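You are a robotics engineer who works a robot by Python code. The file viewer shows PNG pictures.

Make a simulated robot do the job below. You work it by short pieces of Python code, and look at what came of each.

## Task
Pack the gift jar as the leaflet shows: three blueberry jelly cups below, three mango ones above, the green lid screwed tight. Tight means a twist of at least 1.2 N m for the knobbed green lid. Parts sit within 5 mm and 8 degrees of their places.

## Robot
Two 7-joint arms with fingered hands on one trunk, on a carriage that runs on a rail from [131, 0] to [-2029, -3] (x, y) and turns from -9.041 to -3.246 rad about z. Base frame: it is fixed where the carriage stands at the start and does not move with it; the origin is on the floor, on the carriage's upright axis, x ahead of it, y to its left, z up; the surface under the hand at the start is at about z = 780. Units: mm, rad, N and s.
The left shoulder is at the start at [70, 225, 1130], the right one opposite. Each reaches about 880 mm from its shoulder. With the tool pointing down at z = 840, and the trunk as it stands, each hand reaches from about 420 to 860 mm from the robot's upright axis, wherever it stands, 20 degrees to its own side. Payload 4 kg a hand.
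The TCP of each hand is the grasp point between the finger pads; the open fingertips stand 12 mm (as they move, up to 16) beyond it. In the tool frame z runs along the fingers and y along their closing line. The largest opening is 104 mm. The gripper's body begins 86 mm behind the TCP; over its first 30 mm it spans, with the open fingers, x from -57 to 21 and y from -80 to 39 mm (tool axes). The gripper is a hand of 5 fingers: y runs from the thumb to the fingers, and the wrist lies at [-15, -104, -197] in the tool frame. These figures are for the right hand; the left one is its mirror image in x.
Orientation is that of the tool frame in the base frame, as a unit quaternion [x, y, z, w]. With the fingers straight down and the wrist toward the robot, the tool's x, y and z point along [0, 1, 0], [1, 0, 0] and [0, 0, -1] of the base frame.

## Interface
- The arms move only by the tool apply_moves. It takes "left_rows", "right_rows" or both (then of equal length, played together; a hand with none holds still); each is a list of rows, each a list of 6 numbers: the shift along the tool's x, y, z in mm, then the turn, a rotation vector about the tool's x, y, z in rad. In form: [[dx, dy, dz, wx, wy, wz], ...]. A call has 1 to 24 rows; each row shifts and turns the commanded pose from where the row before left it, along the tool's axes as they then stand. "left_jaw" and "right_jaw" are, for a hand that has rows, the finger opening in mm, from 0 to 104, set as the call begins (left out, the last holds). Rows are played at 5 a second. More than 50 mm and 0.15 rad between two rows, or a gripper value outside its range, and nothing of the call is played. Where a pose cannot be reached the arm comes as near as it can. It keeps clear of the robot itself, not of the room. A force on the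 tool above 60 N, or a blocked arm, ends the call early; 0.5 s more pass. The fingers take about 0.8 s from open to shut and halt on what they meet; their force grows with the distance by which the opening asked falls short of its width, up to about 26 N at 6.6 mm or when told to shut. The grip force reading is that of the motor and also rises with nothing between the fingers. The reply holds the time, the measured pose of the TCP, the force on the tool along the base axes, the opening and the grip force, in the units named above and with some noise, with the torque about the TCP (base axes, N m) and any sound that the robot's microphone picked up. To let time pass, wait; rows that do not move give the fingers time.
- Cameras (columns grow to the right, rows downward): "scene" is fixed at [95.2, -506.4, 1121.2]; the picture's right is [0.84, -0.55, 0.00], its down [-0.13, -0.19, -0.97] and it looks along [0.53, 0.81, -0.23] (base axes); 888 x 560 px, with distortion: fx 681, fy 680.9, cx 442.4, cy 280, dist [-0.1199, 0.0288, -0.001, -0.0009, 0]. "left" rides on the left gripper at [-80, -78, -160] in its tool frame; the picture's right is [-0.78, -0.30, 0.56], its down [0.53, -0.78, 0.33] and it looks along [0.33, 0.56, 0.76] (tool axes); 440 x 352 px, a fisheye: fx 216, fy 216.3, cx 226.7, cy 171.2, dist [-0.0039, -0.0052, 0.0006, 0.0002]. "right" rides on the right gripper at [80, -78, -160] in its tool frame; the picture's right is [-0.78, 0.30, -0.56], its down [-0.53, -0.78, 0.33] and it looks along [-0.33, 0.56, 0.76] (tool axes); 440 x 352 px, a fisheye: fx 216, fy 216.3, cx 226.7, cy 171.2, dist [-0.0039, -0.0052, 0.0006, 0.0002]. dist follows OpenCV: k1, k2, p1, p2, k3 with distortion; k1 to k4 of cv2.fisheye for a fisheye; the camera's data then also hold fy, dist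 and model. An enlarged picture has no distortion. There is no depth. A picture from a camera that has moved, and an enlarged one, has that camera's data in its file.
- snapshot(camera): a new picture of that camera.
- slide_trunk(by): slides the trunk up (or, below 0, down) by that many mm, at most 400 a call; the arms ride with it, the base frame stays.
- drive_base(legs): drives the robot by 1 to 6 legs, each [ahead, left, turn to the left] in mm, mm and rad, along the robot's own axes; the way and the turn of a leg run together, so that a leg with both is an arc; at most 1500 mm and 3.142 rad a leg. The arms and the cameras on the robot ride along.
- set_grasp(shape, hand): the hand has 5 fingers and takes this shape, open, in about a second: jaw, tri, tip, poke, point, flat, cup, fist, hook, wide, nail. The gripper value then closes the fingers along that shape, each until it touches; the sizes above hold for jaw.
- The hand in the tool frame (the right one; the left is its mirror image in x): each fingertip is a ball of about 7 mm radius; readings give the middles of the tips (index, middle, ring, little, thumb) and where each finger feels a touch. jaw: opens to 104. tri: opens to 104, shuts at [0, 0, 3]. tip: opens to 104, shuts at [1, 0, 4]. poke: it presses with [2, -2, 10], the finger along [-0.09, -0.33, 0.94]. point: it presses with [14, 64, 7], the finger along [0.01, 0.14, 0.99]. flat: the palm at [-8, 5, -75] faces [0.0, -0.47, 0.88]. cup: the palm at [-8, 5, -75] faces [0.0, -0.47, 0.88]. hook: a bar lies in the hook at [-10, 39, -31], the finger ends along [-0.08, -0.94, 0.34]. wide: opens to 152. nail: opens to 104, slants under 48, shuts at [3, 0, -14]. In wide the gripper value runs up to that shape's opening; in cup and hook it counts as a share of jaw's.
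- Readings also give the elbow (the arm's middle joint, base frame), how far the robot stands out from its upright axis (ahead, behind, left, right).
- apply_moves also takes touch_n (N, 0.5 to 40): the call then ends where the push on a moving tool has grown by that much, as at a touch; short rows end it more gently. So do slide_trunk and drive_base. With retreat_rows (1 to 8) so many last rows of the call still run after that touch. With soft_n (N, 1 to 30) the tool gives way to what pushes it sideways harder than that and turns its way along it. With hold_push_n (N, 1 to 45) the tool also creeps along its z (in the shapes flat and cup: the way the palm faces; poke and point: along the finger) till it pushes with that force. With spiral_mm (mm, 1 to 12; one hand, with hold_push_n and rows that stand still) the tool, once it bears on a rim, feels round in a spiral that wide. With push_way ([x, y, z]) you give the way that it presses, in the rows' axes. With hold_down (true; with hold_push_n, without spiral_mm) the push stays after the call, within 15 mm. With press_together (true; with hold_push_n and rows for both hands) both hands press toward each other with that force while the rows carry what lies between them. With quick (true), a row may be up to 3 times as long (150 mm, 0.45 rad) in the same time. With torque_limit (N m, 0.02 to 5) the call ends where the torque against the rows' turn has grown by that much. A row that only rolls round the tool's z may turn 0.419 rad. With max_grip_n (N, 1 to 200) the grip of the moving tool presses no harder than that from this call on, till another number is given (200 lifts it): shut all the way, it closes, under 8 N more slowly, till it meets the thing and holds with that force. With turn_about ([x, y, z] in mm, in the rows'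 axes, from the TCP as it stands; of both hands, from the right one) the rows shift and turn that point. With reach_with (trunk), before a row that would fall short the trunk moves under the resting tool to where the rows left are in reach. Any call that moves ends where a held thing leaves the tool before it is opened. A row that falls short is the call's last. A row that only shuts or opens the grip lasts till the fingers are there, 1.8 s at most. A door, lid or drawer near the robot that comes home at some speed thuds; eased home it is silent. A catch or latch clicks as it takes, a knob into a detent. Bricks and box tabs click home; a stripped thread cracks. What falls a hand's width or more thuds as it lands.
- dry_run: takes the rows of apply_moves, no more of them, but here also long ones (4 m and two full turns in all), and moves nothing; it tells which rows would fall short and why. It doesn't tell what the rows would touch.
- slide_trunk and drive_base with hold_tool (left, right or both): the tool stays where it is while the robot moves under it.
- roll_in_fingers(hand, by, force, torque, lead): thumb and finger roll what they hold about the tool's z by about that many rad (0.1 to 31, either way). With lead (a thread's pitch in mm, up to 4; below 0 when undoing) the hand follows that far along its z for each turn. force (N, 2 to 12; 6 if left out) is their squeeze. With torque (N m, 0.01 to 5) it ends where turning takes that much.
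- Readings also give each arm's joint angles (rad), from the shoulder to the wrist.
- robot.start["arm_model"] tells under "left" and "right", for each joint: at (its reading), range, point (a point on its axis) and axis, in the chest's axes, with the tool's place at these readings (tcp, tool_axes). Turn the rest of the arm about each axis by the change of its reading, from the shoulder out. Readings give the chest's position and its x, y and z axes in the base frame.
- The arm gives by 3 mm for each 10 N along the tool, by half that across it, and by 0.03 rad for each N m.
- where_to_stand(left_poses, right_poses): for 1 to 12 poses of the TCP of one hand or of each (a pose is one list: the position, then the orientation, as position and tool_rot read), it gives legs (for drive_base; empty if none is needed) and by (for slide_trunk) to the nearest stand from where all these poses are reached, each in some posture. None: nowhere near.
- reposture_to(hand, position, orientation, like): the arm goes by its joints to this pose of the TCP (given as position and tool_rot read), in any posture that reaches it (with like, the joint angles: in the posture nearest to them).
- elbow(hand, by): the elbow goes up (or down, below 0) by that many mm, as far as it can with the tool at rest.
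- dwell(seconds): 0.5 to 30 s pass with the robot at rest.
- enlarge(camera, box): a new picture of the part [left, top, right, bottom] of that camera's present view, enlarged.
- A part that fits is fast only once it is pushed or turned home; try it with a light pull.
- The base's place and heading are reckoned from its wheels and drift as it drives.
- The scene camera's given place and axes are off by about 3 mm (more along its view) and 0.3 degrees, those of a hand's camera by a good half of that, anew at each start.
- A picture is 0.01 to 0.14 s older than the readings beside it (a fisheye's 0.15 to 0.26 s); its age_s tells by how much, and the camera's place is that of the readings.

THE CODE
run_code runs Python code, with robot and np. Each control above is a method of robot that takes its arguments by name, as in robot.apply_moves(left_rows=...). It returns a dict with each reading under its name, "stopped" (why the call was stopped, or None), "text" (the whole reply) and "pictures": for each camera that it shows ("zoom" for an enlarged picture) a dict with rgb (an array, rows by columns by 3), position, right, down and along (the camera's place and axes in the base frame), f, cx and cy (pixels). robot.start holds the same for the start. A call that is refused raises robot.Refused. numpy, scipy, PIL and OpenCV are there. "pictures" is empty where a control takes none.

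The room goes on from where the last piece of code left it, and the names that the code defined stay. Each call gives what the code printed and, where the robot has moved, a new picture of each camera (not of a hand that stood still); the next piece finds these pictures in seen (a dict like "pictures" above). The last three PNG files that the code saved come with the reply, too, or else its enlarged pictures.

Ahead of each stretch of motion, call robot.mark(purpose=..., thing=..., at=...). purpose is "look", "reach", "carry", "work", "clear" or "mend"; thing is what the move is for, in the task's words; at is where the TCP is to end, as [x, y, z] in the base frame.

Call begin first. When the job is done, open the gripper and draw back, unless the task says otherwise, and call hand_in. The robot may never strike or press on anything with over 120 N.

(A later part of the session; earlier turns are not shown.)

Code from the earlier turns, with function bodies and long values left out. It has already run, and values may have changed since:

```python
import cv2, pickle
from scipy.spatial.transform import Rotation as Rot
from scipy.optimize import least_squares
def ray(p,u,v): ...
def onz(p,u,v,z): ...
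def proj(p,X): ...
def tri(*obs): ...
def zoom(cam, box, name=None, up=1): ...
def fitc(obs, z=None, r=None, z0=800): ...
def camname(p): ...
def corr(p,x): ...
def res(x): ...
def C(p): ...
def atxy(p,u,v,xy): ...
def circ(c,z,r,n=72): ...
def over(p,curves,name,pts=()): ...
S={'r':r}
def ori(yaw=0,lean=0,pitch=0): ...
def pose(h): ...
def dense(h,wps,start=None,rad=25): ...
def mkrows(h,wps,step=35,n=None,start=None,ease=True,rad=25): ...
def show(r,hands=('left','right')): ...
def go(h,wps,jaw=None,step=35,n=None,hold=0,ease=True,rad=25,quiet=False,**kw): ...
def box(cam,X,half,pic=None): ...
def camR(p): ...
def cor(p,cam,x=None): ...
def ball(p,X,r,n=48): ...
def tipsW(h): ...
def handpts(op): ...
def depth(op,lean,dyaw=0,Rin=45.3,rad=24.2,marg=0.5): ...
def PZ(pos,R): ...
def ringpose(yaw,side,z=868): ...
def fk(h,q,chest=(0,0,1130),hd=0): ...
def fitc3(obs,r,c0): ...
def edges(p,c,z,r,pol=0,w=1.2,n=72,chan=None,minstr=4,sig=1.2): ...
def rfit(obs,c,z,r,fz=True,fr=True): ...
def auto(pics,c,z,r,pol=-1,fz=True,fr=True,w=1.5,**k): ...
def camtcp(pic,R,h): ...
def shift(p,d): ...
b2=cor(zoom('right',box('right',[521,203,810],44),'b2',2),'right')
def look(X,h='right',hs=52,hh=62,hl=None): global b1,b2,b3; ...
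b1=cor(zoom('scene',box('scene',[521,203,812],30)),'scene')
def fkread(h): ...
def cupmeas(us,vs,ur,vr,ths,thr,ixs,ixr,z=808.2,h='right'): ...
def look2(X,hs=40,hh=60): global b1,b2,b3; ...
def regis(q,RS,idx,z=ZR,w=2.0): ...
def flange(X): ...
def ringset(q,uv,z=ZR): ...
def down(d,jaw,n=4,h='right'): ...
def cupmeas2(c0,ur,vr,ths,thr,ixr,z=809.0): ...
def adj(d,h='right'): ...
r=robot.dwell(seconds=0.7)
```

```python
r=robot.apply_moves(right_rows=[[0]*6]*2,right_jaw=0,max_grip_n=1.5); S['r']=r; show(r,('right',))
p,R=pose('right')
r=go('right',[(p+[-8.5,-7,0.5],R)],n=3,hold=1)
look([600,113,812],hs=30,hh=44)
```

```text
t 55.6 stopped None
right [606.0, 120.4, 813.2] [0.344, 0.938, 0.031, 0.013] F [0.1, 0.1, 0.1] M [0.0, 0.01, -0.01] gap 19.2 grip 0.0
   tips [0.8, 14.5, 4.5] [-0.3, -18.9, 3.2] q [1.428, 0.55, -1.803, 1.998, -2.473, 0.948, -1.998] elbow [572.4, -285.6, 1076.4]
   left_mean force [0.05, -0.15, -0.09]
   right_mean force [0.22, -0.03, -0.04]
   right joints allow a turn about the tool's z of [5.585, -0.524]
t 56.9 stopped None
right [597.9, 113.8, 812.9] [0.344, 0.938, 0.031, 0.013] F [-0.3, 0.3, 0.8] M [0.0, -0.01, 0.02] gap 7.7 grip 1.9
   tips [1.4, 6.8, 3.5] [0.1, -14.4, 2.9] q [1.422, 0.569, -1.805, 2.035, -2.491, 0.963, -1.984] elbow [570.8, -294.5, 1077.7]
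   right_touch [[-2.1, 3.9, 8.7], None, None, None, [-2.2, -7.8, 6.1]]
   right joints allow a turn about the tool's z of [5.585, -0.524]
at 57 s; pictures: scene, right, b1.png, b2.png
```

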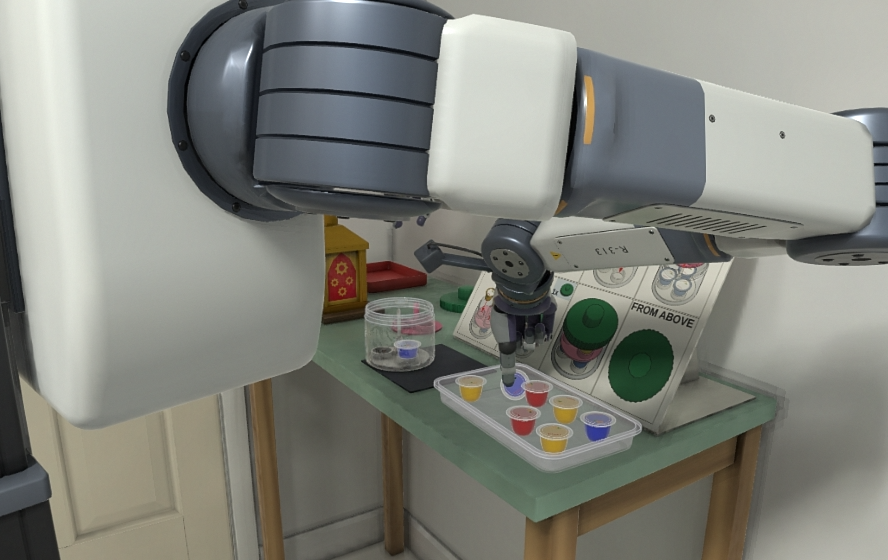

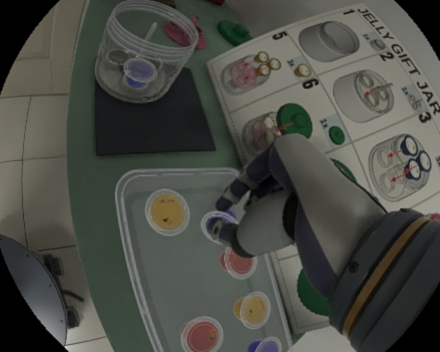

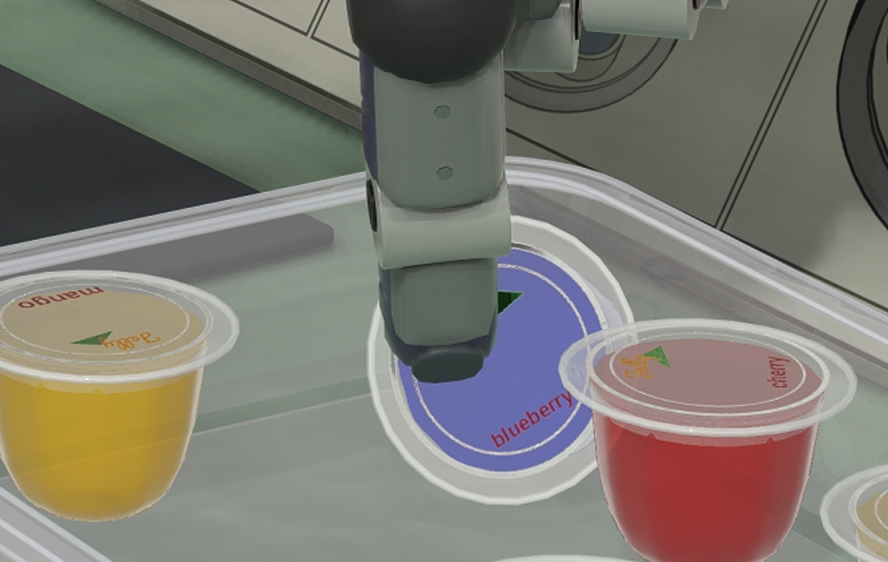

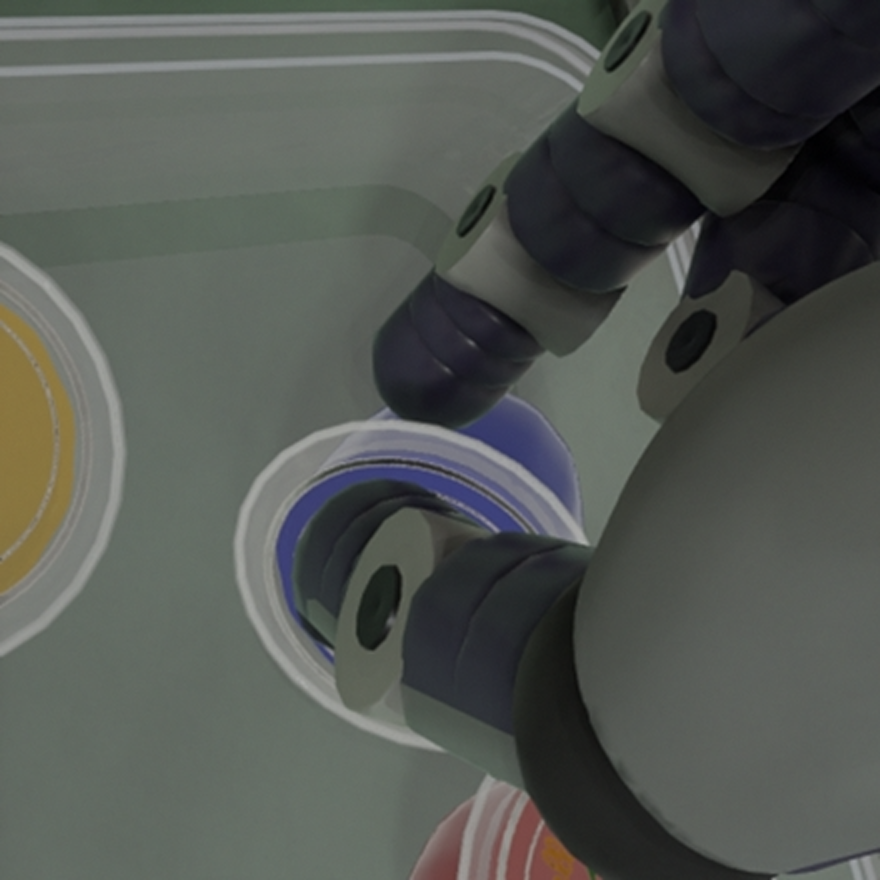

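```python
def fitc4(obs,r,c0,n0):
    n0=np.array(n0,float);n0/=np.linalg.norm(n0); a=np.cross(n0,[0,0,1.]) if abs(n0[2])<.9 else np.cross(n0,[1.,0,0]); a/=np.linalg.norm(a); b=np.cross(n0,a)
    def nn(x): n=n0+x[3]*a+x[4]*b; return n/np.linalg.norm(n)
    def res(x):
        n=nn(x);out=[]
        for p,pts in obs:
            for u,v in pts:
                o,d=ray(p,u,v);X=o+d*((x[:3]-o)@n)/(d@n); w=X-x[:3]; L=np.linalg.norm(w)
                t=np.cross(n,w/L); g=np.cross(d,t); g/=np.linalg.norm(g); out.append((L-r)*abs(g@w/L))
        return out
    s=least_squares(res,list(c0)+[0,0],loss='soft_l1',f_scale=.2); n=nn(s.x)
    print('centre',s.x[:3],'tilt',round(np.degrees(np.arccos(n[2])),1),'dir',round(np.degrees(np.arctan2(n[1],n[0])),1),'rms',round(float(np.sqrt(np.mean(s.fun**2))),2)); return s.x[:3],n
def regcups(q,cups,z=809.0):
    d=[]
    for c in cups:
        a=auto([b1],c,z,19.37,fz=False,fr=False,w=2.5)[0]; b=auto([q],a,z,19.15,fz=False,fr=False,w=3.5)[0]; d.append((a-b)[:2]); print(a,b)
    return shift(q,np.mean(d,0))
B2=regcups(b2,[[549,125]])
c,n=fitc4([(b1,[(368,355),(385,425),(430,482),(505,504),(570,483),(635,318),(600,255),(550,222),(378,305)]),(B2,[(235,550),(262,470),(330,426),(400,419),(500,452),(570,515),(270,650),(340,713),(430,748)])],19.3,[595,108,801],[-.6,-.7,.35])
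for yaw,lean in[(-40,-15),(-40,0),(-40,15),(-30,15)]:
    print(ori(yaw,lean).apply([0,0,-1]))
```

```text
[549.4  124.57 809.    19.37] [548.53 124.86 809.    19.15]
centre [599.25 100.29 801.5 ] tilt 70.3 dir -150.8 rms 0.21
[0.17 0.2  0.97]
[0. 0. 1.]
[-0.17 -0.2   0.97]
[-0.13 -0.22  0.97]
at 57 s; pictures: none, as the robot has not moved
```

```python
p,R=pose('right')
robot.mark(purpose='mend',thing='blueberry jelly cup',at=[562,82,813])
r=go('right',[(p+[-14,5,0],R),(p+[-26,0,0],R)],n=6,hold=1,rad=5)
look([575,100,805],hs=40,hh=60)
```

```text
t 58.0 stopped stopped in row 4 (right hand): the held thing left the tool; the commanded pose is now the measured one
right [586.8, 116.6, 813.2] [0.344, 0.938, 0.031, 0.013] F [0.2, 0.0, 0.2] M [-0.02, 0.0, 0.0] gap 0.1 grip 0.0
   tips [2.2, 4.8, 3.7] [-0.1, -8.7, 2.9] q [1.414, 0.555, -1.801, 2.056, -2.508, 0.993, -1.96] elbow [569.3, -289.6, 1076.1]
   right joints allow a turn about the tool's z of [5.585, -0.698]
   stopped in row 4 (right hand) the held thing left the tool; the commanded pose is now the measured one
at 59 s; pictures: scene, right, b1.png, b2.png
```

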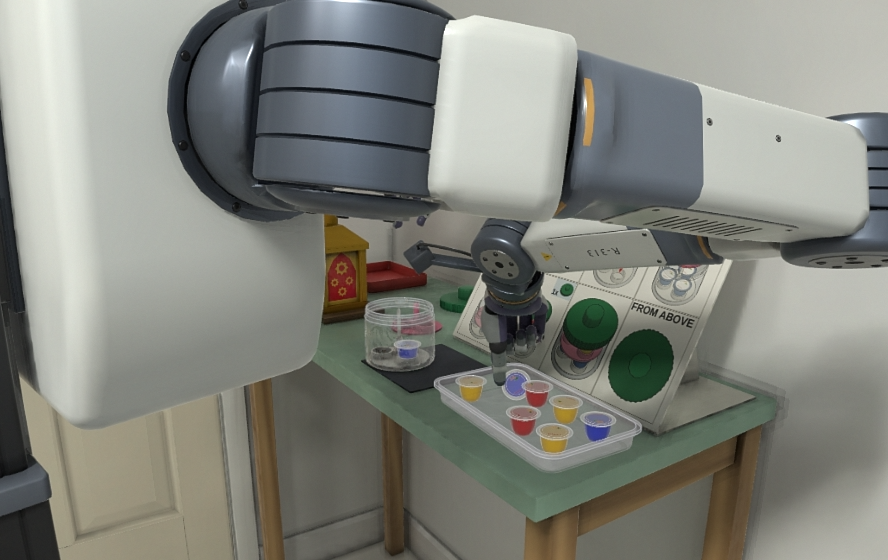

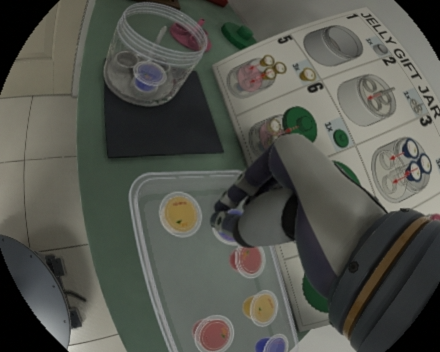

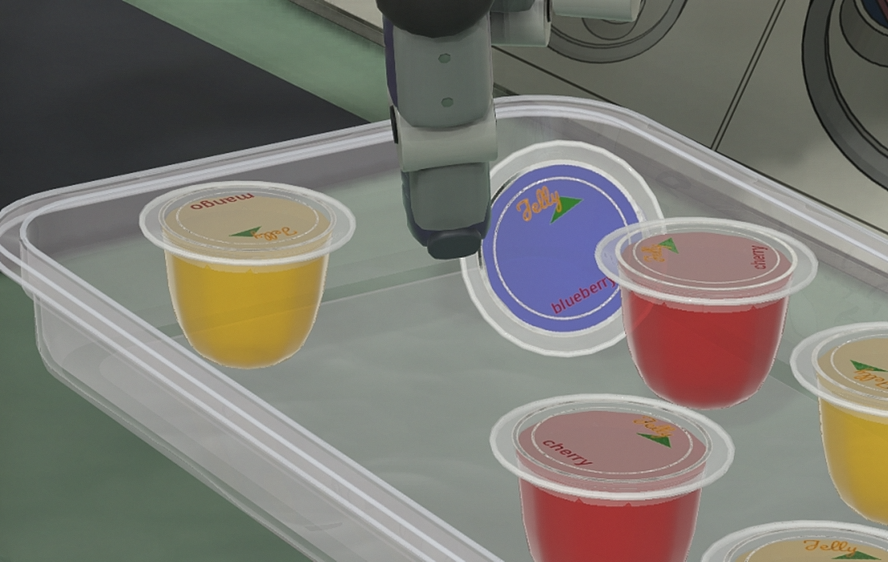

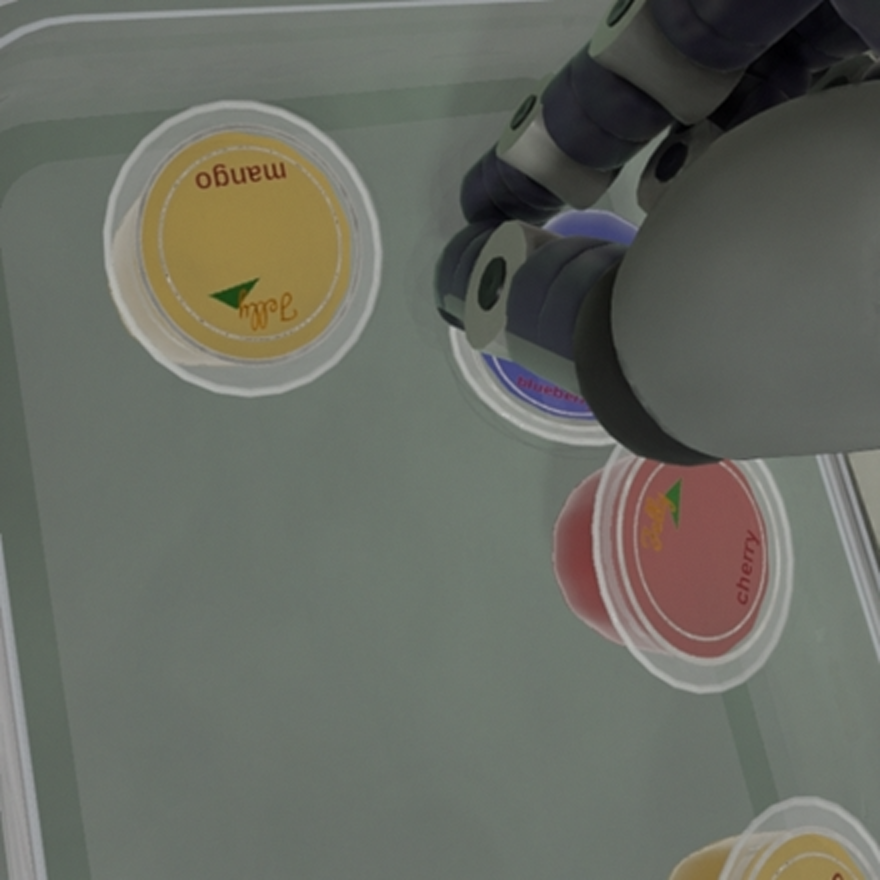

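```python
B2=regcups(b2,[[549.4,124.6],[605.8,67.1]])
b1z=cor(zoom('scene',box('scene',[600,102,801],20),'b1'),'scene')
c,n=fitc4([(b1,[(462,262),(480,315),(520,349),(563,356),(610,342),(664,220),(645,178),(605,148),(563,141),(515,153)]),(B2,[(450,335),(462,375),(495,413),(545,438),(590,445)])],19.3,c,n)
print('bottom',c-26.7*n,'standing at',c[:2]-30*n[:2]/np.linalg.norm(n[:2]))
def circ3(c,n,r):
    a=np.cross(n,[0,0,1.]) if abs(n[2])<.99 else np.array([1.,0,0]); a/=np.linalg.norm(a); b=np.cross(n,a); t=np.linspace(0,2*np.pi,60)
    return c+r*(np.outer(np.cos(t),a)+np.outer(np.sin(t),b))
def cupcurves(c,n): return [circ3(c,n,19.3),circ3(c-18.7*n,n,12.5),circ3(c-24*n,n,9.7),circ3(c-26.7*n,n,6)]
over(b1z,cupcurves(c,n),'b1'); over(B2,cupcurves(c,n),'b2')
for u,v in[(500,117),(560,116),(600,124),(640,143),(700,177),(800,235),(300,150)]: print((u,v),onz(b1,u,v,806))
for u,v in[(820,455),(878,665)]: print('R',onz(B2,u,v,806))
print('floor',onz(B2,725,700,782.3),onz(B2,770,800,782.3),onz(B2,750,700,782.3))
```

```text
[549.67 124.62 809.    19.37] [547.47 126.61 809.    19.15]
[606.07  67.21 809.    19.37] [603.68  69.57 809.    19.15]
centre [601.87 100.57 800.76] tilt 60.7 dir -150.8 rms 0.14
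bottom [622.18 111.94 787.68] standing at [628.04 115.22]
(500, 117) [624.79 147.37 806.  ]
(560, 116) [634.65 141.61 806.  ]
(600, 124) [638.28 134.19 806.  ]
(640, 143) [638.14 122.44 806.  ]
(700, 177) [636.13 103.18 806.  ]
(800, 235) [632.52  72.21 806.  ]
(300, 150) [582.83 154.   806.  ]
R [639.65  70.01 806.  ]
R [636.21  38.63 806.  ]
floor [624.23  38.12 782.3 ] [626.81  21.8  782.3 ] [629.35  36.03 782.3 ]
at 59 s; pictures: b1.png, b2.png
```

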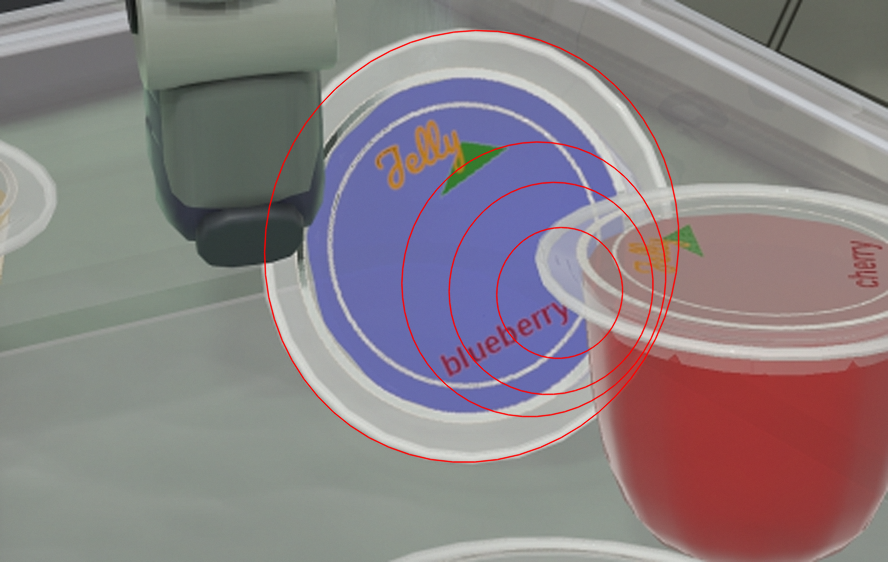

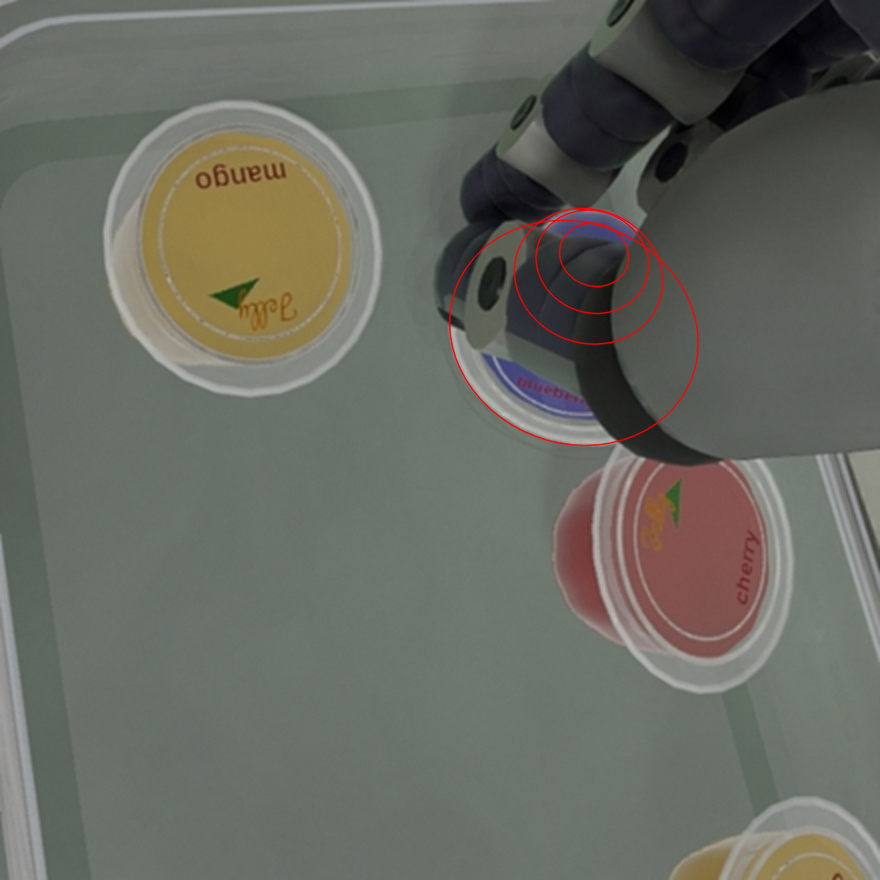

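```python
cL=np.array([601.3,100.5,801.0]); tl=np.radians(64); dr=np.radians(209.2); nL=np.array([np.sin(tl)*np.cos(dr),np.sin(tl)*np.sin(dr),np.cos(tl)])
def handR(op):
    H=handpts(op)[::3]*[-1,1,1]; return H
def dcup(P,c,n):
    w=P-c; h=-(w@n); r=np.linalg.norm(w+np.outer(h,n),axis=1)
    df=np.hypot(np.maximum(r-19.4,0),np.maximum(np.abs(h)-.5,0))
    rb=np.interp(h,[0,6,13,18.7,24,26.7],[14.5,14.2,13.7,12.5,9.7,6])
    db=np.where((h>0)&(h<26.7),r-rb,99)
    return df.min(),db.min()
def dtray(P):
    a=np.radians(-3.6); Q=P[:,:2]-[575,43]; X=Q[:,0]*np.cos(a)+Q[:,1]*np.sin(a); Y=-Q[:,0]*np.sin(a)+Q[:,1]*np.cos(a)
    qx=np.abs(X)-(62.8-18); qy=np.abs(Y)-(113-18); sd=np.hypot(np.maximum(qx,0),np.maximum(qy,0))+np.minimum(np.maximum(qx,qy),0)-18
    ins=-sd-np.clip(806-P[:,2],0,24)*0.2
    d=np.where(P[:,2]>806,np.hypot(np.maximum(ins,0),P[:,2]-806),ins); return d.min(),(P[:,2]-782.5).min()
out=[]
up=np.array([0,0,1.])
for op in(32,34):
  H=handR(op)
  for back in(10,12,14):
    for lean in(-20,-10,0,10):
      for pitch in(0,-8,-16):
        Rh=Rot.from_rotvec(-nL*np.radians(pitch))*ori(-60.8,-lean)
        for dz in(0,1.5):
            g=cL-back*nL+[0,0,dz]; P=Rh.apply(H)+g
            d=[dcup(P,np.array([606,67.2,809]),up)[0],dcup(P,np.array([549.6,124.6,809]),up)[0],dcup(P,cL,nL)[0],*dtray(P)]
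            out.append((min(d),op,back,lean,pitch,dz,np.round(d,1),Rh.apply([0,0,-1]).round(2)))
for o in sorted(out,key=lambda o:-o[0])[:14]: print(o)
```

```text
(np.float64(2.644004756358196), 32, 14, 10, -8, 1.5, array([ 2.6, 19.2,  6.1,  2.7,  4. ]), array([0.08, 0.2 , 0.98]))
(np.float64(2.284927893052878), 34, 14, 10, -8, 1.5, array([ 2.6, 19.1,  6.5,  2.3,  3.9]), array([0.08, 0.2 , 0.98]))
(np.float64(1.9706889231071598), 32, 12, 10, -16, 1.5, array([ 2. , 15.2,  4.2,  5.8,  2.1]), array([0.01, 0.31, 0.95]))
(np.float64(1.8503541903050877), 34, 12, 10, -16, 1.5, array([ 1.9, 15.2,  4.6,  5.3,  1.9]), array([0.01, 0.31, 0.95]))
(np.float64(1.6552863924582415), 34, 14, 10, -8, 0, array([ 2.9, 19.1,  5.4,  1.7,  2.4]), array([0.08, 0.2 , 0.98]))
(np.float64(1.6479758663230173), 32, 14, 10, -8, 0, array([ 3. , 19.2,  5.4,  1.6,  2.5]), array([0.08, 0.2 , 0.98]))
(np.float64(1.4858430299691285), 34, 14, 0, -8, 0, array([ 1.5, 16. ,  5.5,  3.3,  2.5]), array([-0.06,  0.11,  0.99]))
(np.float64(1.4631095293717), 32, 14, 0, -8, 0, array([ 1.5, 16.1,  5.5,  3.5,  2.6]), array([-0.06,  0.11,  0.99]))
(np.float64(1.3529637979201645), 32, 14, 0, -8, 1.5, array([ 1.4, 16.2,  5.5,  4.1,  4.1]), array([-0.06,  0.11,  0.99]))
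(np.float64(1.3316066223337657), 32, 14, 0, -16, 1.5, array([ 3.1, 13.3,  5.4,  6.7,  1.3]), array([-0.13,  0.21,  0.97]))
(np.float64(1.3230297087969873), 34, 14, 0, -8, 1.5, array([ 1.3, 16.1,  6.1,  3.8,  4. ]), array([-0.06,  0.11,  0.99]))
(np.float64(1.3131155010573963), 32, 12, 0, -16, 1.5, array([ 1.3, 11.4,  3.8,  8.1,  2.2]), array([-0.13,  0.21,  0.97]))
(np.float64(1.2622633797426488), 32, 14, 10, -16, 1.5, array([ 3.9, 17.1,  6. ,  4.7,  1.3]), array([0.01, 0.31, 0.95]))
(np.float64(1.2472525476469576), 34, 12, 0, -16, 1.5, array([ 1.2, 11.3,  4.4,  7.5,  2. ]), array([-0.13,  0.21,  0.97]))
at 59 s; pictures: none, as the robot has not moved
```

```python
def dry(h,wps,start=None,step=120):
    PP,QQ=dense(h,wps,start,0); 
    rows=[];p,R=start or pose(h)
    pts=[(p,R)]
    for w in wps:
        p0,R0_=pts[-1]; dv=(R0_.inv()*w[1]).as_rotvec(); k=int(max(1,np.ceil(np.linalg.norm(dv)/0.5),np.ceil(np.linalg.norm(np.array(w[0])-p0)/step)))
        for t in np.arange(1,k+1)/k: pts.append((p0+(np.array(w[0])-p0)*t,R0_*Rot.from_rotvec(dv*t)))
    for (a,A),(b,B) in zip(pts[:-1],pts[1:]): rows.append([float(x) for x in np.concatenate([A.inv().apply(b-a),(A.inv()*B).as_rotvec()])])
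    t=robot.dry_run(**{h+'_rows':rows})['text']; print(len(rows),'rows:',t.split('fingertips at')[0]); return t
RG=Rot.from_rotvec(-nL*np.radians(-10))*ori(-60.8,-5)
g=cL-13*nL+[0,0,1.5]; TG=g-RG.apply([0,0,5.5]); print(g,TG,RG.apply([0,0,-1]),RG.apply([0,1,0]))
# the cup's axis in the tool frame, and hand poses that make it (nearly) upright
nt=RG.inv().apply(nL); print(nt)
def upright(yaw,res=15):
    y=np.array([0,1.,0]); y=y-nt*(y@nt); y/=np.linalg.norm(y)
    A=np.array([y,np.cross(nt,y),nt]).T
    yw=np.array([np.cos(np.radians(yaw)),np.sin(np.radians(yaw)),0]); B=np.array([yw,np.cross(up,yw),up]).T
    return Rot.from_rotvec(yw*np.radians(res))*Rot.from_matrix(B@A.T)
for yaw in(70,90): print(upright(yaw).apply([0,0,-1]),upright(yaw).apply(nt))
base=[([590,112,850],ori(20)),(TG+[0,0,35],RG),(TG,RG),(TG+[0,0,60],RG)]
dry('right',base)
for yaw in(70,90): dry('right',base+[([570,190,870],ori(20,-15)),([565,210,830],upright(yaw)),([565,212,800],upright(yaw))])
```

```text
[611.5 106.2 796.8] [611.45 107.2  802.21] [-0.01  0.18  0.98] [ 0.55 -0.82  0.16]
[-0.93 -0.   -0.36]
[-0.76  0.28  0.59] [ 0.24 -0.09  0.97]
[-0.81  0.    0.59] [ 0.26 -0.    0.97]
7 rows: every row is in reach
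right 
14 rows: every row is in reach
right 
14 rows: right hand would fall short: row 14 (row 14: the arm would meet the robot's body; short by 19.0 mm and 0.0 rad; another posture of the arm reaches the last pose; with reach_with the robot looks for a place from which the rows are in reach)
right
at 59 s; pictures: scene
```

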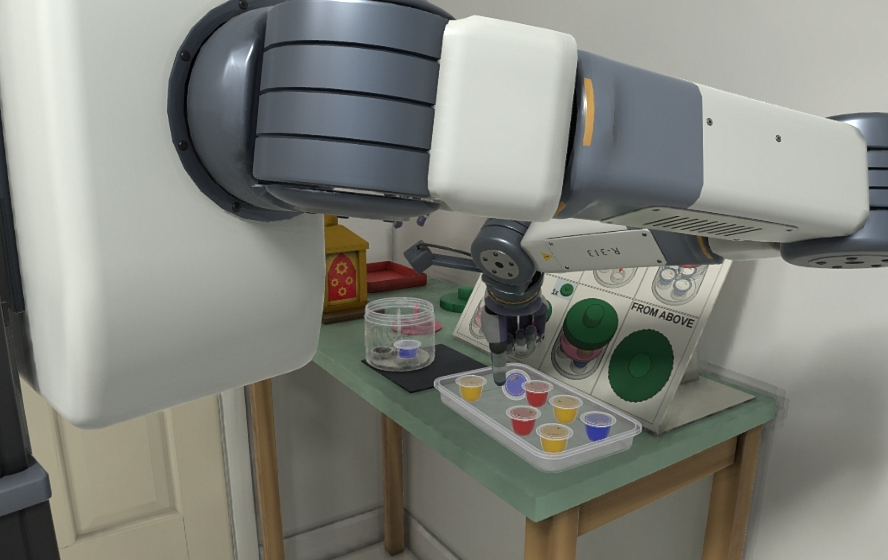

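```python
def bodyR(op):
    H=handR(op)+[0,0,5.5]
    bx=np.array([[x,y,z] for x in(-57,-18,21) for y in(-80,-40,0,39) for z in(-86,-116)]+[[x,y,-60] for x in(-10,24) for y in(-52,-30)])
    rng=np.random.default_rng(1);U=rng.normal(size=(80,3));U/=np.linalg.norm(U,axis=1)[:,None]
    return np.vstack([H,bx,np.array([-15,-104,-197])+48*U,np.array([-15,-71,-153])+40*U,np.array([84,-84,-170])+26*U])
def clear(P,jc=(550.6,300.7)):
    dj=np.hypot(np.maximum(np.linalg.norm(P[:,:2]-jc,axis=1)-50.5,0),np.maximum(P[:,2]-863,0)).min()
    dt=np.where(P[:,0]>460,P[:,2]-781.5,99).min()
    a=np.radians(-3.6); Q=P[:,:2]-[575,43]; X=Q[:,0]*np.cos(a)+Q[:,1]*np.sin(a); Y=-Q[:,0]*np.sin(a)+Q[:,1]*np.cos(a)
    dy=np.linalg.norm(np.stack([np.maximum(np.abs(X)-68,0),np.maximum(np.abs(Y)-118,0),np.maximum(P[:,2]-810,0)],1),axis=1).min()
    xl=666+0.024*(P[:,1]+66)+0.58*(P[:,2]-785); dl=np.where((P[:,1]<352)&(P[:,2]<1045),(xl-P[:,0])*.865,99).min()
    return dict(jar=round(dj,1),table=round(dt,1),tray=round(dy,1),leaflet=round(dl,1))
print('grasp',clear(RG.apply(bodyR(34))+TG))
for yaw,res,gx,gy in[(60,20,516,203),(70,20,518,205),(70,20,530,203),(78,20,540,205)]:
    Ru=upright(yaw,res); T=np.array([gx,gy,795.5])-Ru.apply([0,0,5.5])
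    print(yaw,res,gx,gy,clear(Ru.apply(bodyR(48))+T))
    dry('right',base+[([560,170,870],ori(20,-15)),(T+[0,0,30],Ru),(T,Ru)])
```

```text
grasp {'jar': np.float64(56.7), 'table': np.float64(4.7), 'tray': np.float64(0.0), 'leaflet': np.float64(39.8)}
60 20 516 203 {'jar': np.float64(3.2), 'table': np.float64(7.0), 'tray': np.float64(11.2), 'leaflet': np.float64(121.2)}
13 rows: every row is in reach
right 
70 20 518 205 {'jar': np.float64(5.8), 'table': np.float64(7.0), 'tray': np.float64(6.0), 'leaflet': np.float64(123.7)}
14 rows: every row is in reach
right 
70 20 530 203 {'jar': np.float64(1.2), 'table': np.float64(7.0), 'tray': np.float64(1.4), 'leaflet': np.float64(113.3)}
14 rows: every row is in reach
right 
78 20 540 205 {'jar': np.float64(0.0), 'table': np.float64(7.0), 'tray': np.float64(0.0), 'leaflet': np.float64(108.3)}
14 rows: every row is in reach
right
at 59 s; pictures: scene
```

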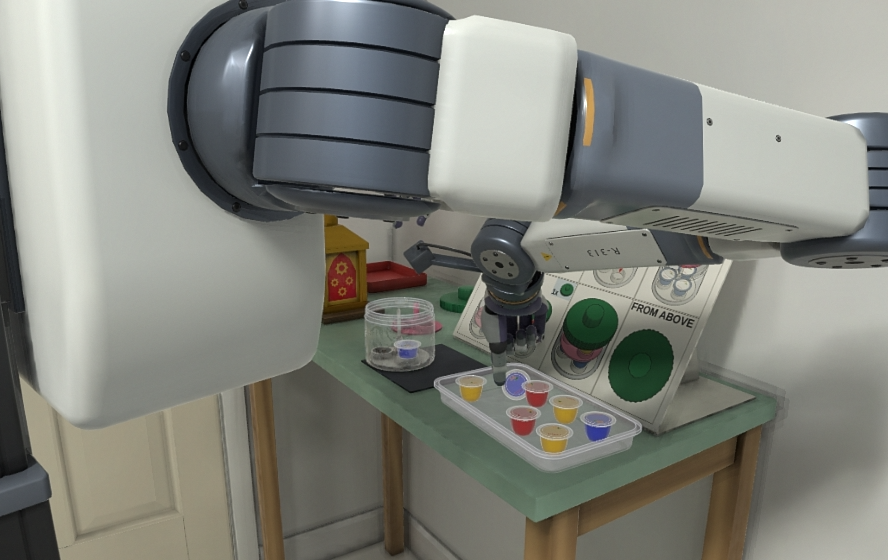

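```python
p,R=pose('right')
robot.mark(purpose='mend',thing='blueberry jelly cup',at=list(map(float,TG)))
r=go('right',[(p+[-2,1,28],R),([598,112,848],ori(5,0,-5)),(TG+[-1,0,33],RG)],jaw=34,step=35,rad=20,hold=2)
look([608,104,810],hs=36,hh=56)
```

```text
t 62.4 stopped None
right [611.6, 109.3, 835.5] [0.955, 0.284, -0.021, 0.087] F [0.8, 0.2, -0.6] M [-0.01, -0.01, 0.0] gap 31.8 grip 0.1
   tips [-0.3, 23.5, 4.6] [0.4, -25.7, 2.9] q [1.545, -0.066, -1.894, 1.41, -1.815, 2.012, -0.483] elbow [561.6, -79.8, 1113.6]
   left_mean force [0.44, -0.15, 0.02]
   right_mean force [-0.16, -0.24, 0.23]
   right joints allow a turn about the tool's z of [3.84, -2.269]
at 62 s; pictures: scene, right, b1.png, b2.png
```

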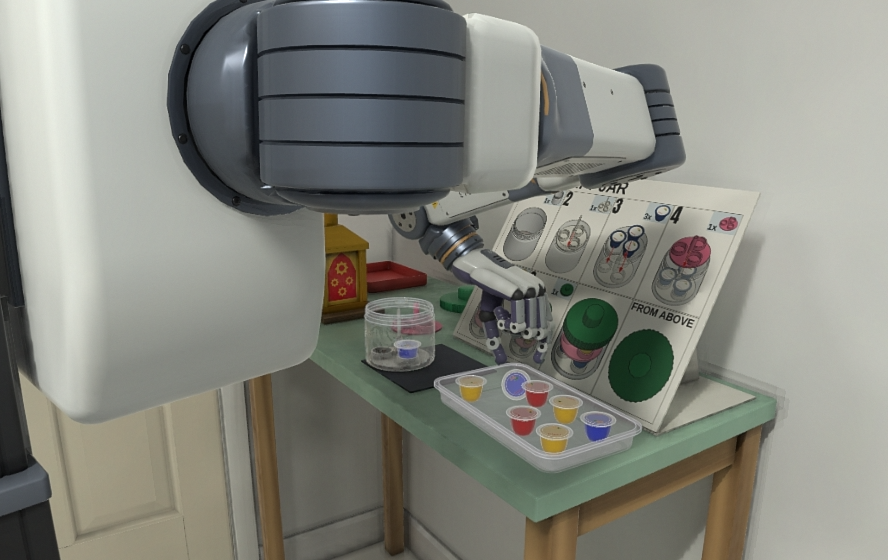

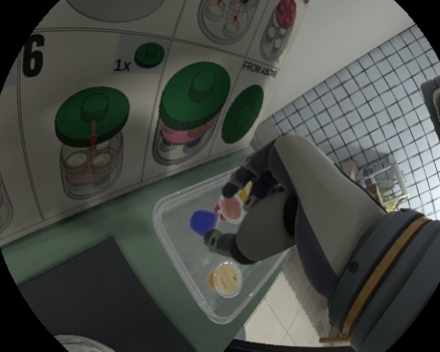

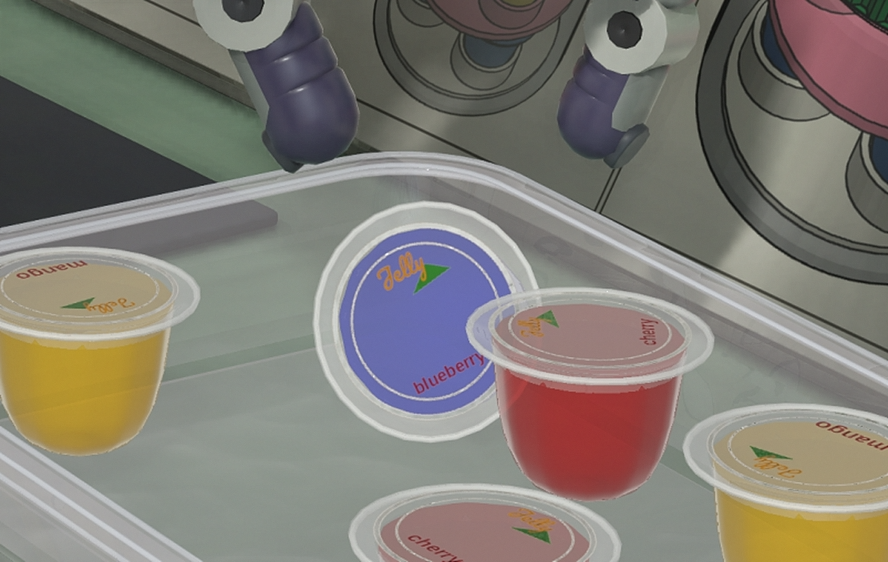

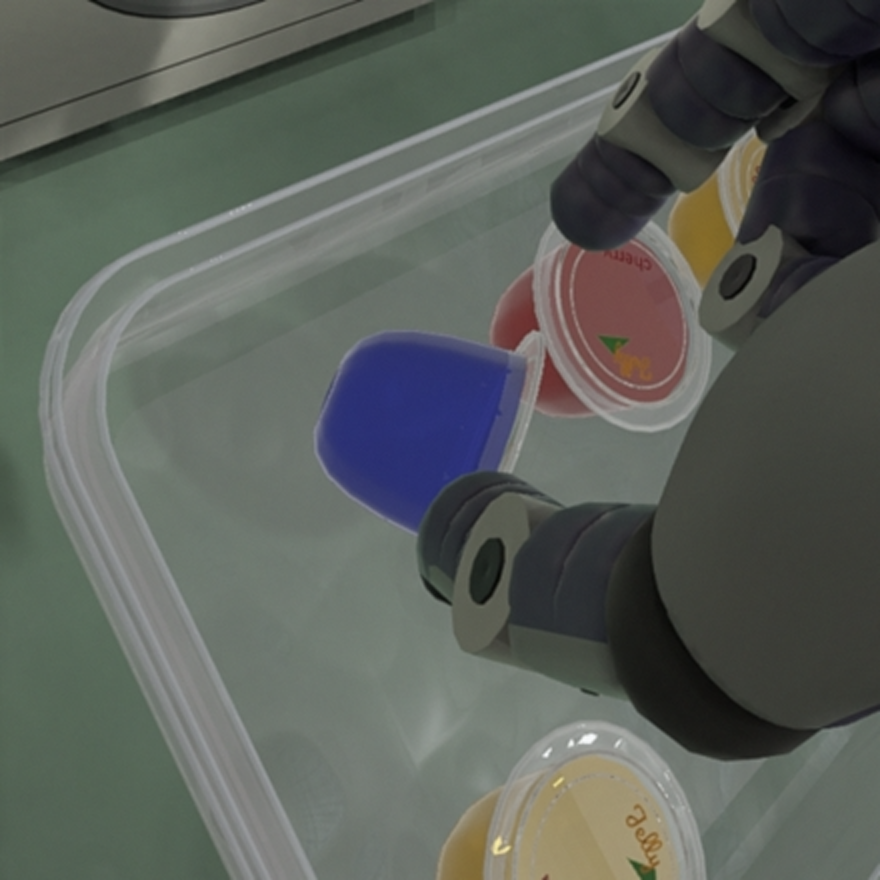

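```python
p,R=pose('right'); print(np.degrees((RG*R.inv()).as_rotvec()))
a=auto([b1],[606,67.2],809,19.37,fz=False,fr=False,w=2)[0]; b=auto([b2],onz(b2,622,320,809),809,19.2,fz=False,fr=False,w=2)[0]; print(a,b,onz(b2,596,870,809))
B2=shift(b2,(a-b)[:2])
c,n=fitc4([(b1,[(313,315),(330,385),(375,430),(420,441),(475,430),(538,288),(515,243),(470,210),(425,201),(375,214),(330,260)]),(B2,[(537,331),(545,360),(533,410),(513,470),(520,342)])],19.3,cL,nL)
th,e1=tri((b1,313,121),(B2,473,528)); ix,e2=tri((b1,597,120),(B2,594,205)); mid=(th+ix)/2
print(th,ix,e1,e2,np.linalg.norm(ix-th),'mid',mid,'mid-tcp',mid-p)
over(b1,cupcurves(c,n)+[ball(b1,th,7),ball(b1,ix,6.6)],'b1'); over(B2,cupcurves(c,n)+[ball(B2,th,7),ball(B2,ix,6.6)],'b2')
for u,v in[(400,187),(250,245),(150,293),(105,380),(130,490)]: print(onz(B2,u,v,805))
```

```text
[-0.18  0.06  0.07]
[606.16  67.15 809.    19.37] [605.61  64.93 809.    19.2 ] [550.61 122.57 809.  ]
centre [600.71  99.72 801.13] tilt 71.1 dir -147.8 rms 0.24
[599.94 128.98 826.47] [625.33  88.74 833.84] [0.2, 0.2] [0.06, 0.06] 48.15154856996742 mid [612.63 108.86 830.16] mid-tcp [ 1.03 -0.44 -5.34]
[641.21  92.36 805.  ]
[644.05 121.12 805.  ]
[644.6  137.99 805.  ]
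[637.82 149.11 805.  ]
[625.04 153.14 805.  ]
at 62 s; pictures: b1.png, b2.png
```

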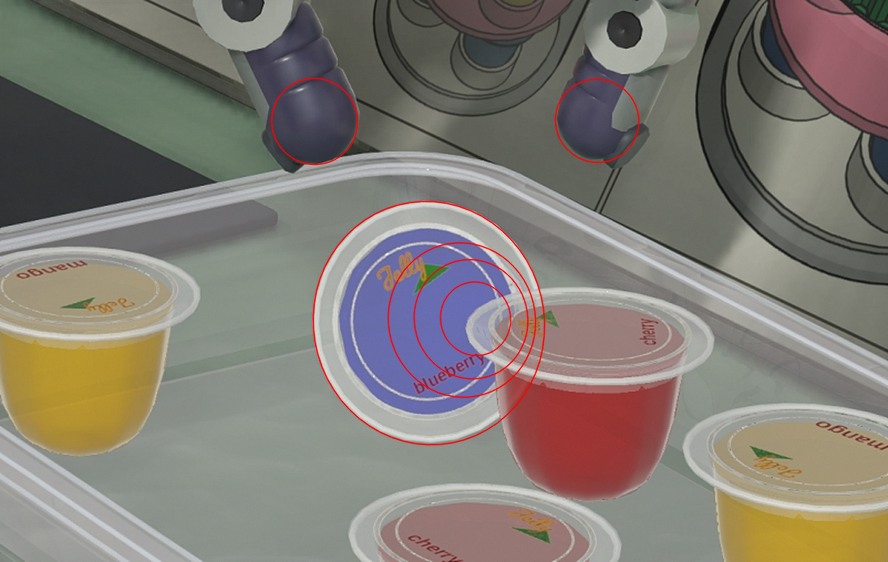

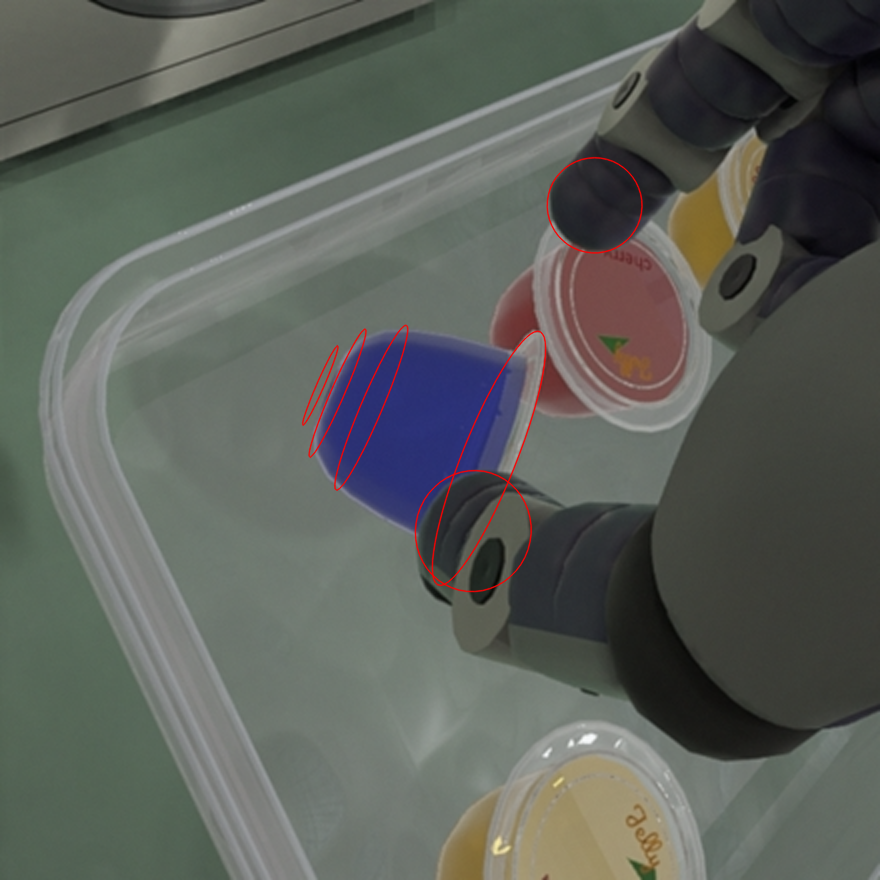

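```python
PROF=[(1,14.6),(6,14.3),(13,13.7),(18.7,12.5),(22,11.2),(24,9.7),(25.7,7.8),(26.7,5.5)]
def sil(p,c,n,which):
    P=circ3(c,n,19.4) if which=='f' else np.vstack([circ3(c-h*n,n,r) for h,r in PROF])
    if which=='f': P=np.vstack([P+.4*n,P-.4*n])
    return cv2.convexHull(proj(p,P).astype(np.float32))
def fitcup(obs,c0,tilt,dr):
    def nn(x): t,d=np.radians(x[3:5]); return np.array([np.sin(t)*np.cos(d),np.sin(t)*np.sin(d),np.cos(t)])
    def res(x):
        out=[]
        for p,w,pts in obs:
            h=sil(p,x[:3],nn(x),w); sc=((x[:3]-p['position'])@p['along'])/p['f']
            out+=[cv2.pointPolygonTest(h,(float(u),float(v)),True)*sc for u,v in pts]
        return out
    x0=np.array(list(c0)+[tilt,dr]); s=least_squares(lambda y:res(y-1000+x0),np.full(5,1000.),diff_step=5e-5,loss='soft_l1',f_scale=.2); x=s.x-1000+x0
    print(x,np.sqrt(np.mean(s.fun**2))); return x[:3],nn(x)
c,n=fitcup([(b1,'f',[(313,315),(330,385),(375,430),(420,441),(475,430),(538,288),(515,243),(470,210),(425,201),(375,214),(330,260)]),(B2,'f',[(537,331),(545,360),(533,410),(513,470),(520,342)]),(B2,'b',[(315,435),(330,388),(360,343),(400,331),(460,338),(345,490),(400,522)])],cL,64,209)
over(b1,cupcurves(c,n),'b1'); over(B2,cupcurves(c,n),'b2')
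H=handR(33.5)
for back in(11,13):
    for dz in(0,1.5):
        g=c-back*n+[0,0,dz]; P=R.apply(H)+g
        print(back,dz,g,np.round([dcup(P,a[:3],up)[0],*dcup(P,c,n),*dtray(P)],1),R.inv().apply(g-mid))
print(R.inv().apply(n))
```

```text
[599.75  98.27 801.98  64.02 211.85] 0.4061046259981691
11 0 [608.15 103.48 797.16] [0.  4.1 3.1 7.3 4.1] [-3.7  -3.11 33.38]
11 1.5 [608.15 103.48 798.66] [0.  3.7 2.8 8.  5.6] [-3.83 -2.88 31.91]
13 0 [609.67 104.43 796.28] [0.  5.7 3.3 5.6 3.3] [-1.83 -3.19 34.09]
13 1.5 [609.67 104.43 797.78] [0.  5.3 3.  6.3 4.8] [-1.97 -2.96 32.61]
[-0.93  0.04 -0.35]
at 62 s; pictures: b1.png, b2.png
```

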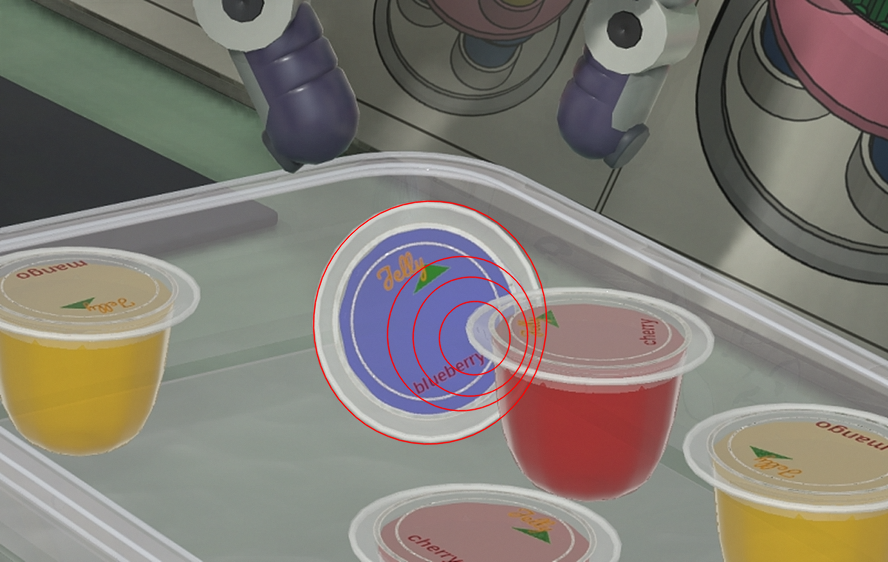

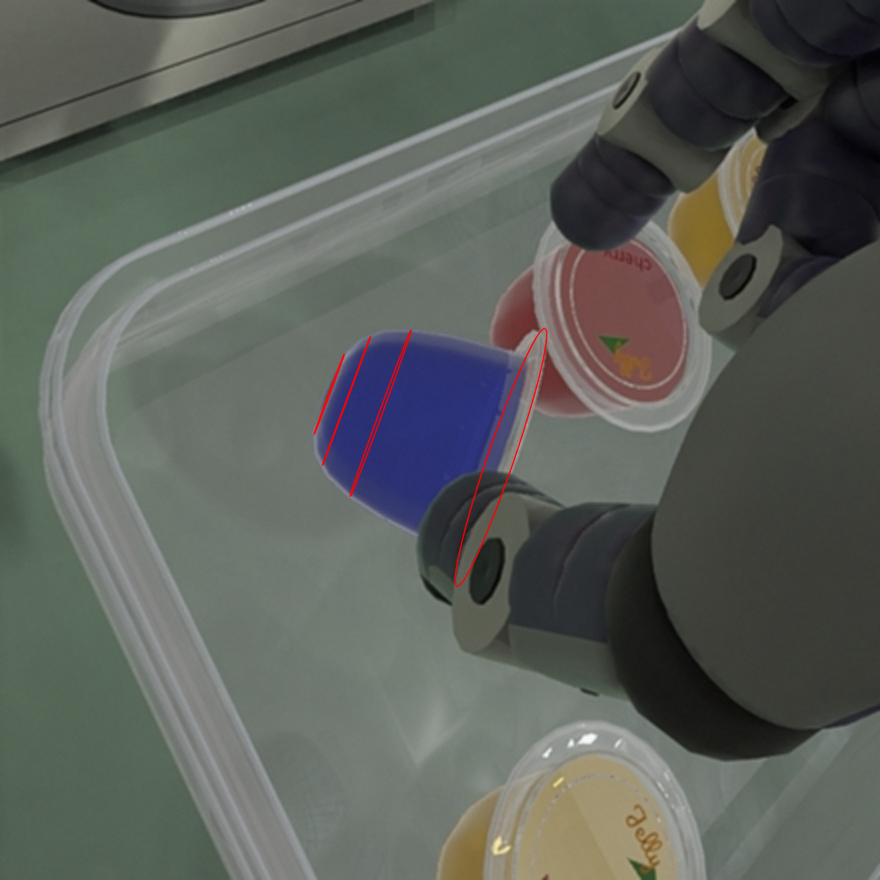

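```python
cL,nL=c.copy(),n.copy(); R1c=a[:3].copy()
ty=R.apply([0,1,0])
for extra in(0,6):
  Rh=Rot.from_rotvec(ty*np.radians(-extra))*R
  print('up dir',Rh.apply([0,0,-1]))
  for back in(14,15,16,17):
    for lat in(0,-1.5):
        g=c-back*n+[0,0,1]+lat*ty; res_=[]
        for hgt in np.arange(0,30,2):
            P=Rh.apply(H)+g+[0,0,hgt]; res_.append([dcup(P,R1c,up)[0],*dcup(P,c,n),*dtray(P)])
        print(extra,back,lat,g,np.round(np.min(res_,0),1))
```

```text
up dir [-0.01  0.18  0.98]
0 14 0 [610.44 104.91 796.84] [0.  3.  2.8 5.2 3.8]
0 14 -1.5 [609.62 106.14 796.61] [0.  3.4 2.  5.9 3.6]
0 15 0 [611.2  105.38 796.41] [0.  3.7 2.9 4.3 3.4]
0 15 -1.5 [610.38 106.62 796.18] [0.3 4.1 2.2 5.  3.2]
0 16 0 [611.97 105.86 795.97] [0.8 4.4 3.  3.5 2.9]
0 16 -1.5 [611.15 107.09 795.74] [1.1 4.8 2.4 4.2 2.7]
0 17 0 [612.73 106.33 795.53] [1.6 4.8 3.2 2.6 2.5]
0 17 -1.5 [611.91 107.57 795.3 ] [2.  4.6 2.6 3.3 2.3]
up dir [0.08 0.23 0.97]
6 14 0 [610.44 104.91 796.84] [0.  3.2 2.8 4.3 3.7]
6 14 -1.5 [609.62 106.14 796.61] [0.  3.3 2.  5.  3.5]
6 15 0 [611.2  105.38 796.41] [0.  3.9 2.9 3.4 3.3]
6 15 -1.5 [610.38 106.62 796.18] [0.3 4.  2.2 4.2 3.1]
6 16 0 [611.97 105.86 795.97] [0.8 4.6 3.  2.6 2.8]
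6 16 -1.5 [611.15 107.09 795.74] [1.2 4.8 2.4 3.4 2.6]
6 17 0 [612.73 106.33 795.53] [1.7 5.3 3.2 1.7 2.4]
6 17 -1.5 [611.91 107.57 795.3 ] [2.1 5.5 2.6 2.6 2.2]
at 62 s; pictures: none, as the robot has not moved
```

```python
G=cL-17.5*nL+[0,0,1]-1.5*ty; print(G)
d=R.inv().apply(G+[0,0,19]-mid); print(d)
r=robot.apply_moves(right_rows=[list(map(float,d*w))+[0,0,0] for w in(.4,.4,.2)]+[[0]*6]*2); S['r']=r; show(r,('right',))
look([610,104,805],hs=30,hh=50)
```

```text
[612.29 107.8  795.08]
[ 0.58 -1.8  16.  ]
t 63.6 stopped None
right [611.6, 107.7, 819.7] [0.954, 0.284, -0.02, 0.088] F [-0.1, -0.3, -0.3] M [-0.02, -0.01, -0.04] gap 31.8 grip 0.1
   tips [-0.3, 23.5, 4.6] [0.4, -25.7, 2.9] q [1.529, -0.066, -1.904, 1.405, -1.827, 2.002, -0.48] elbow [562.6, -80.9, 1104.7]
   left_mean force [-0.3, 0.08, -0.26]
   right_mean force [-0.11, -0.19, -0.4]
   right joints allow a turn about the tool's z of [3.84, -2.443]
at 64 s; pictures: scene, right, b1.png, b2.png
```

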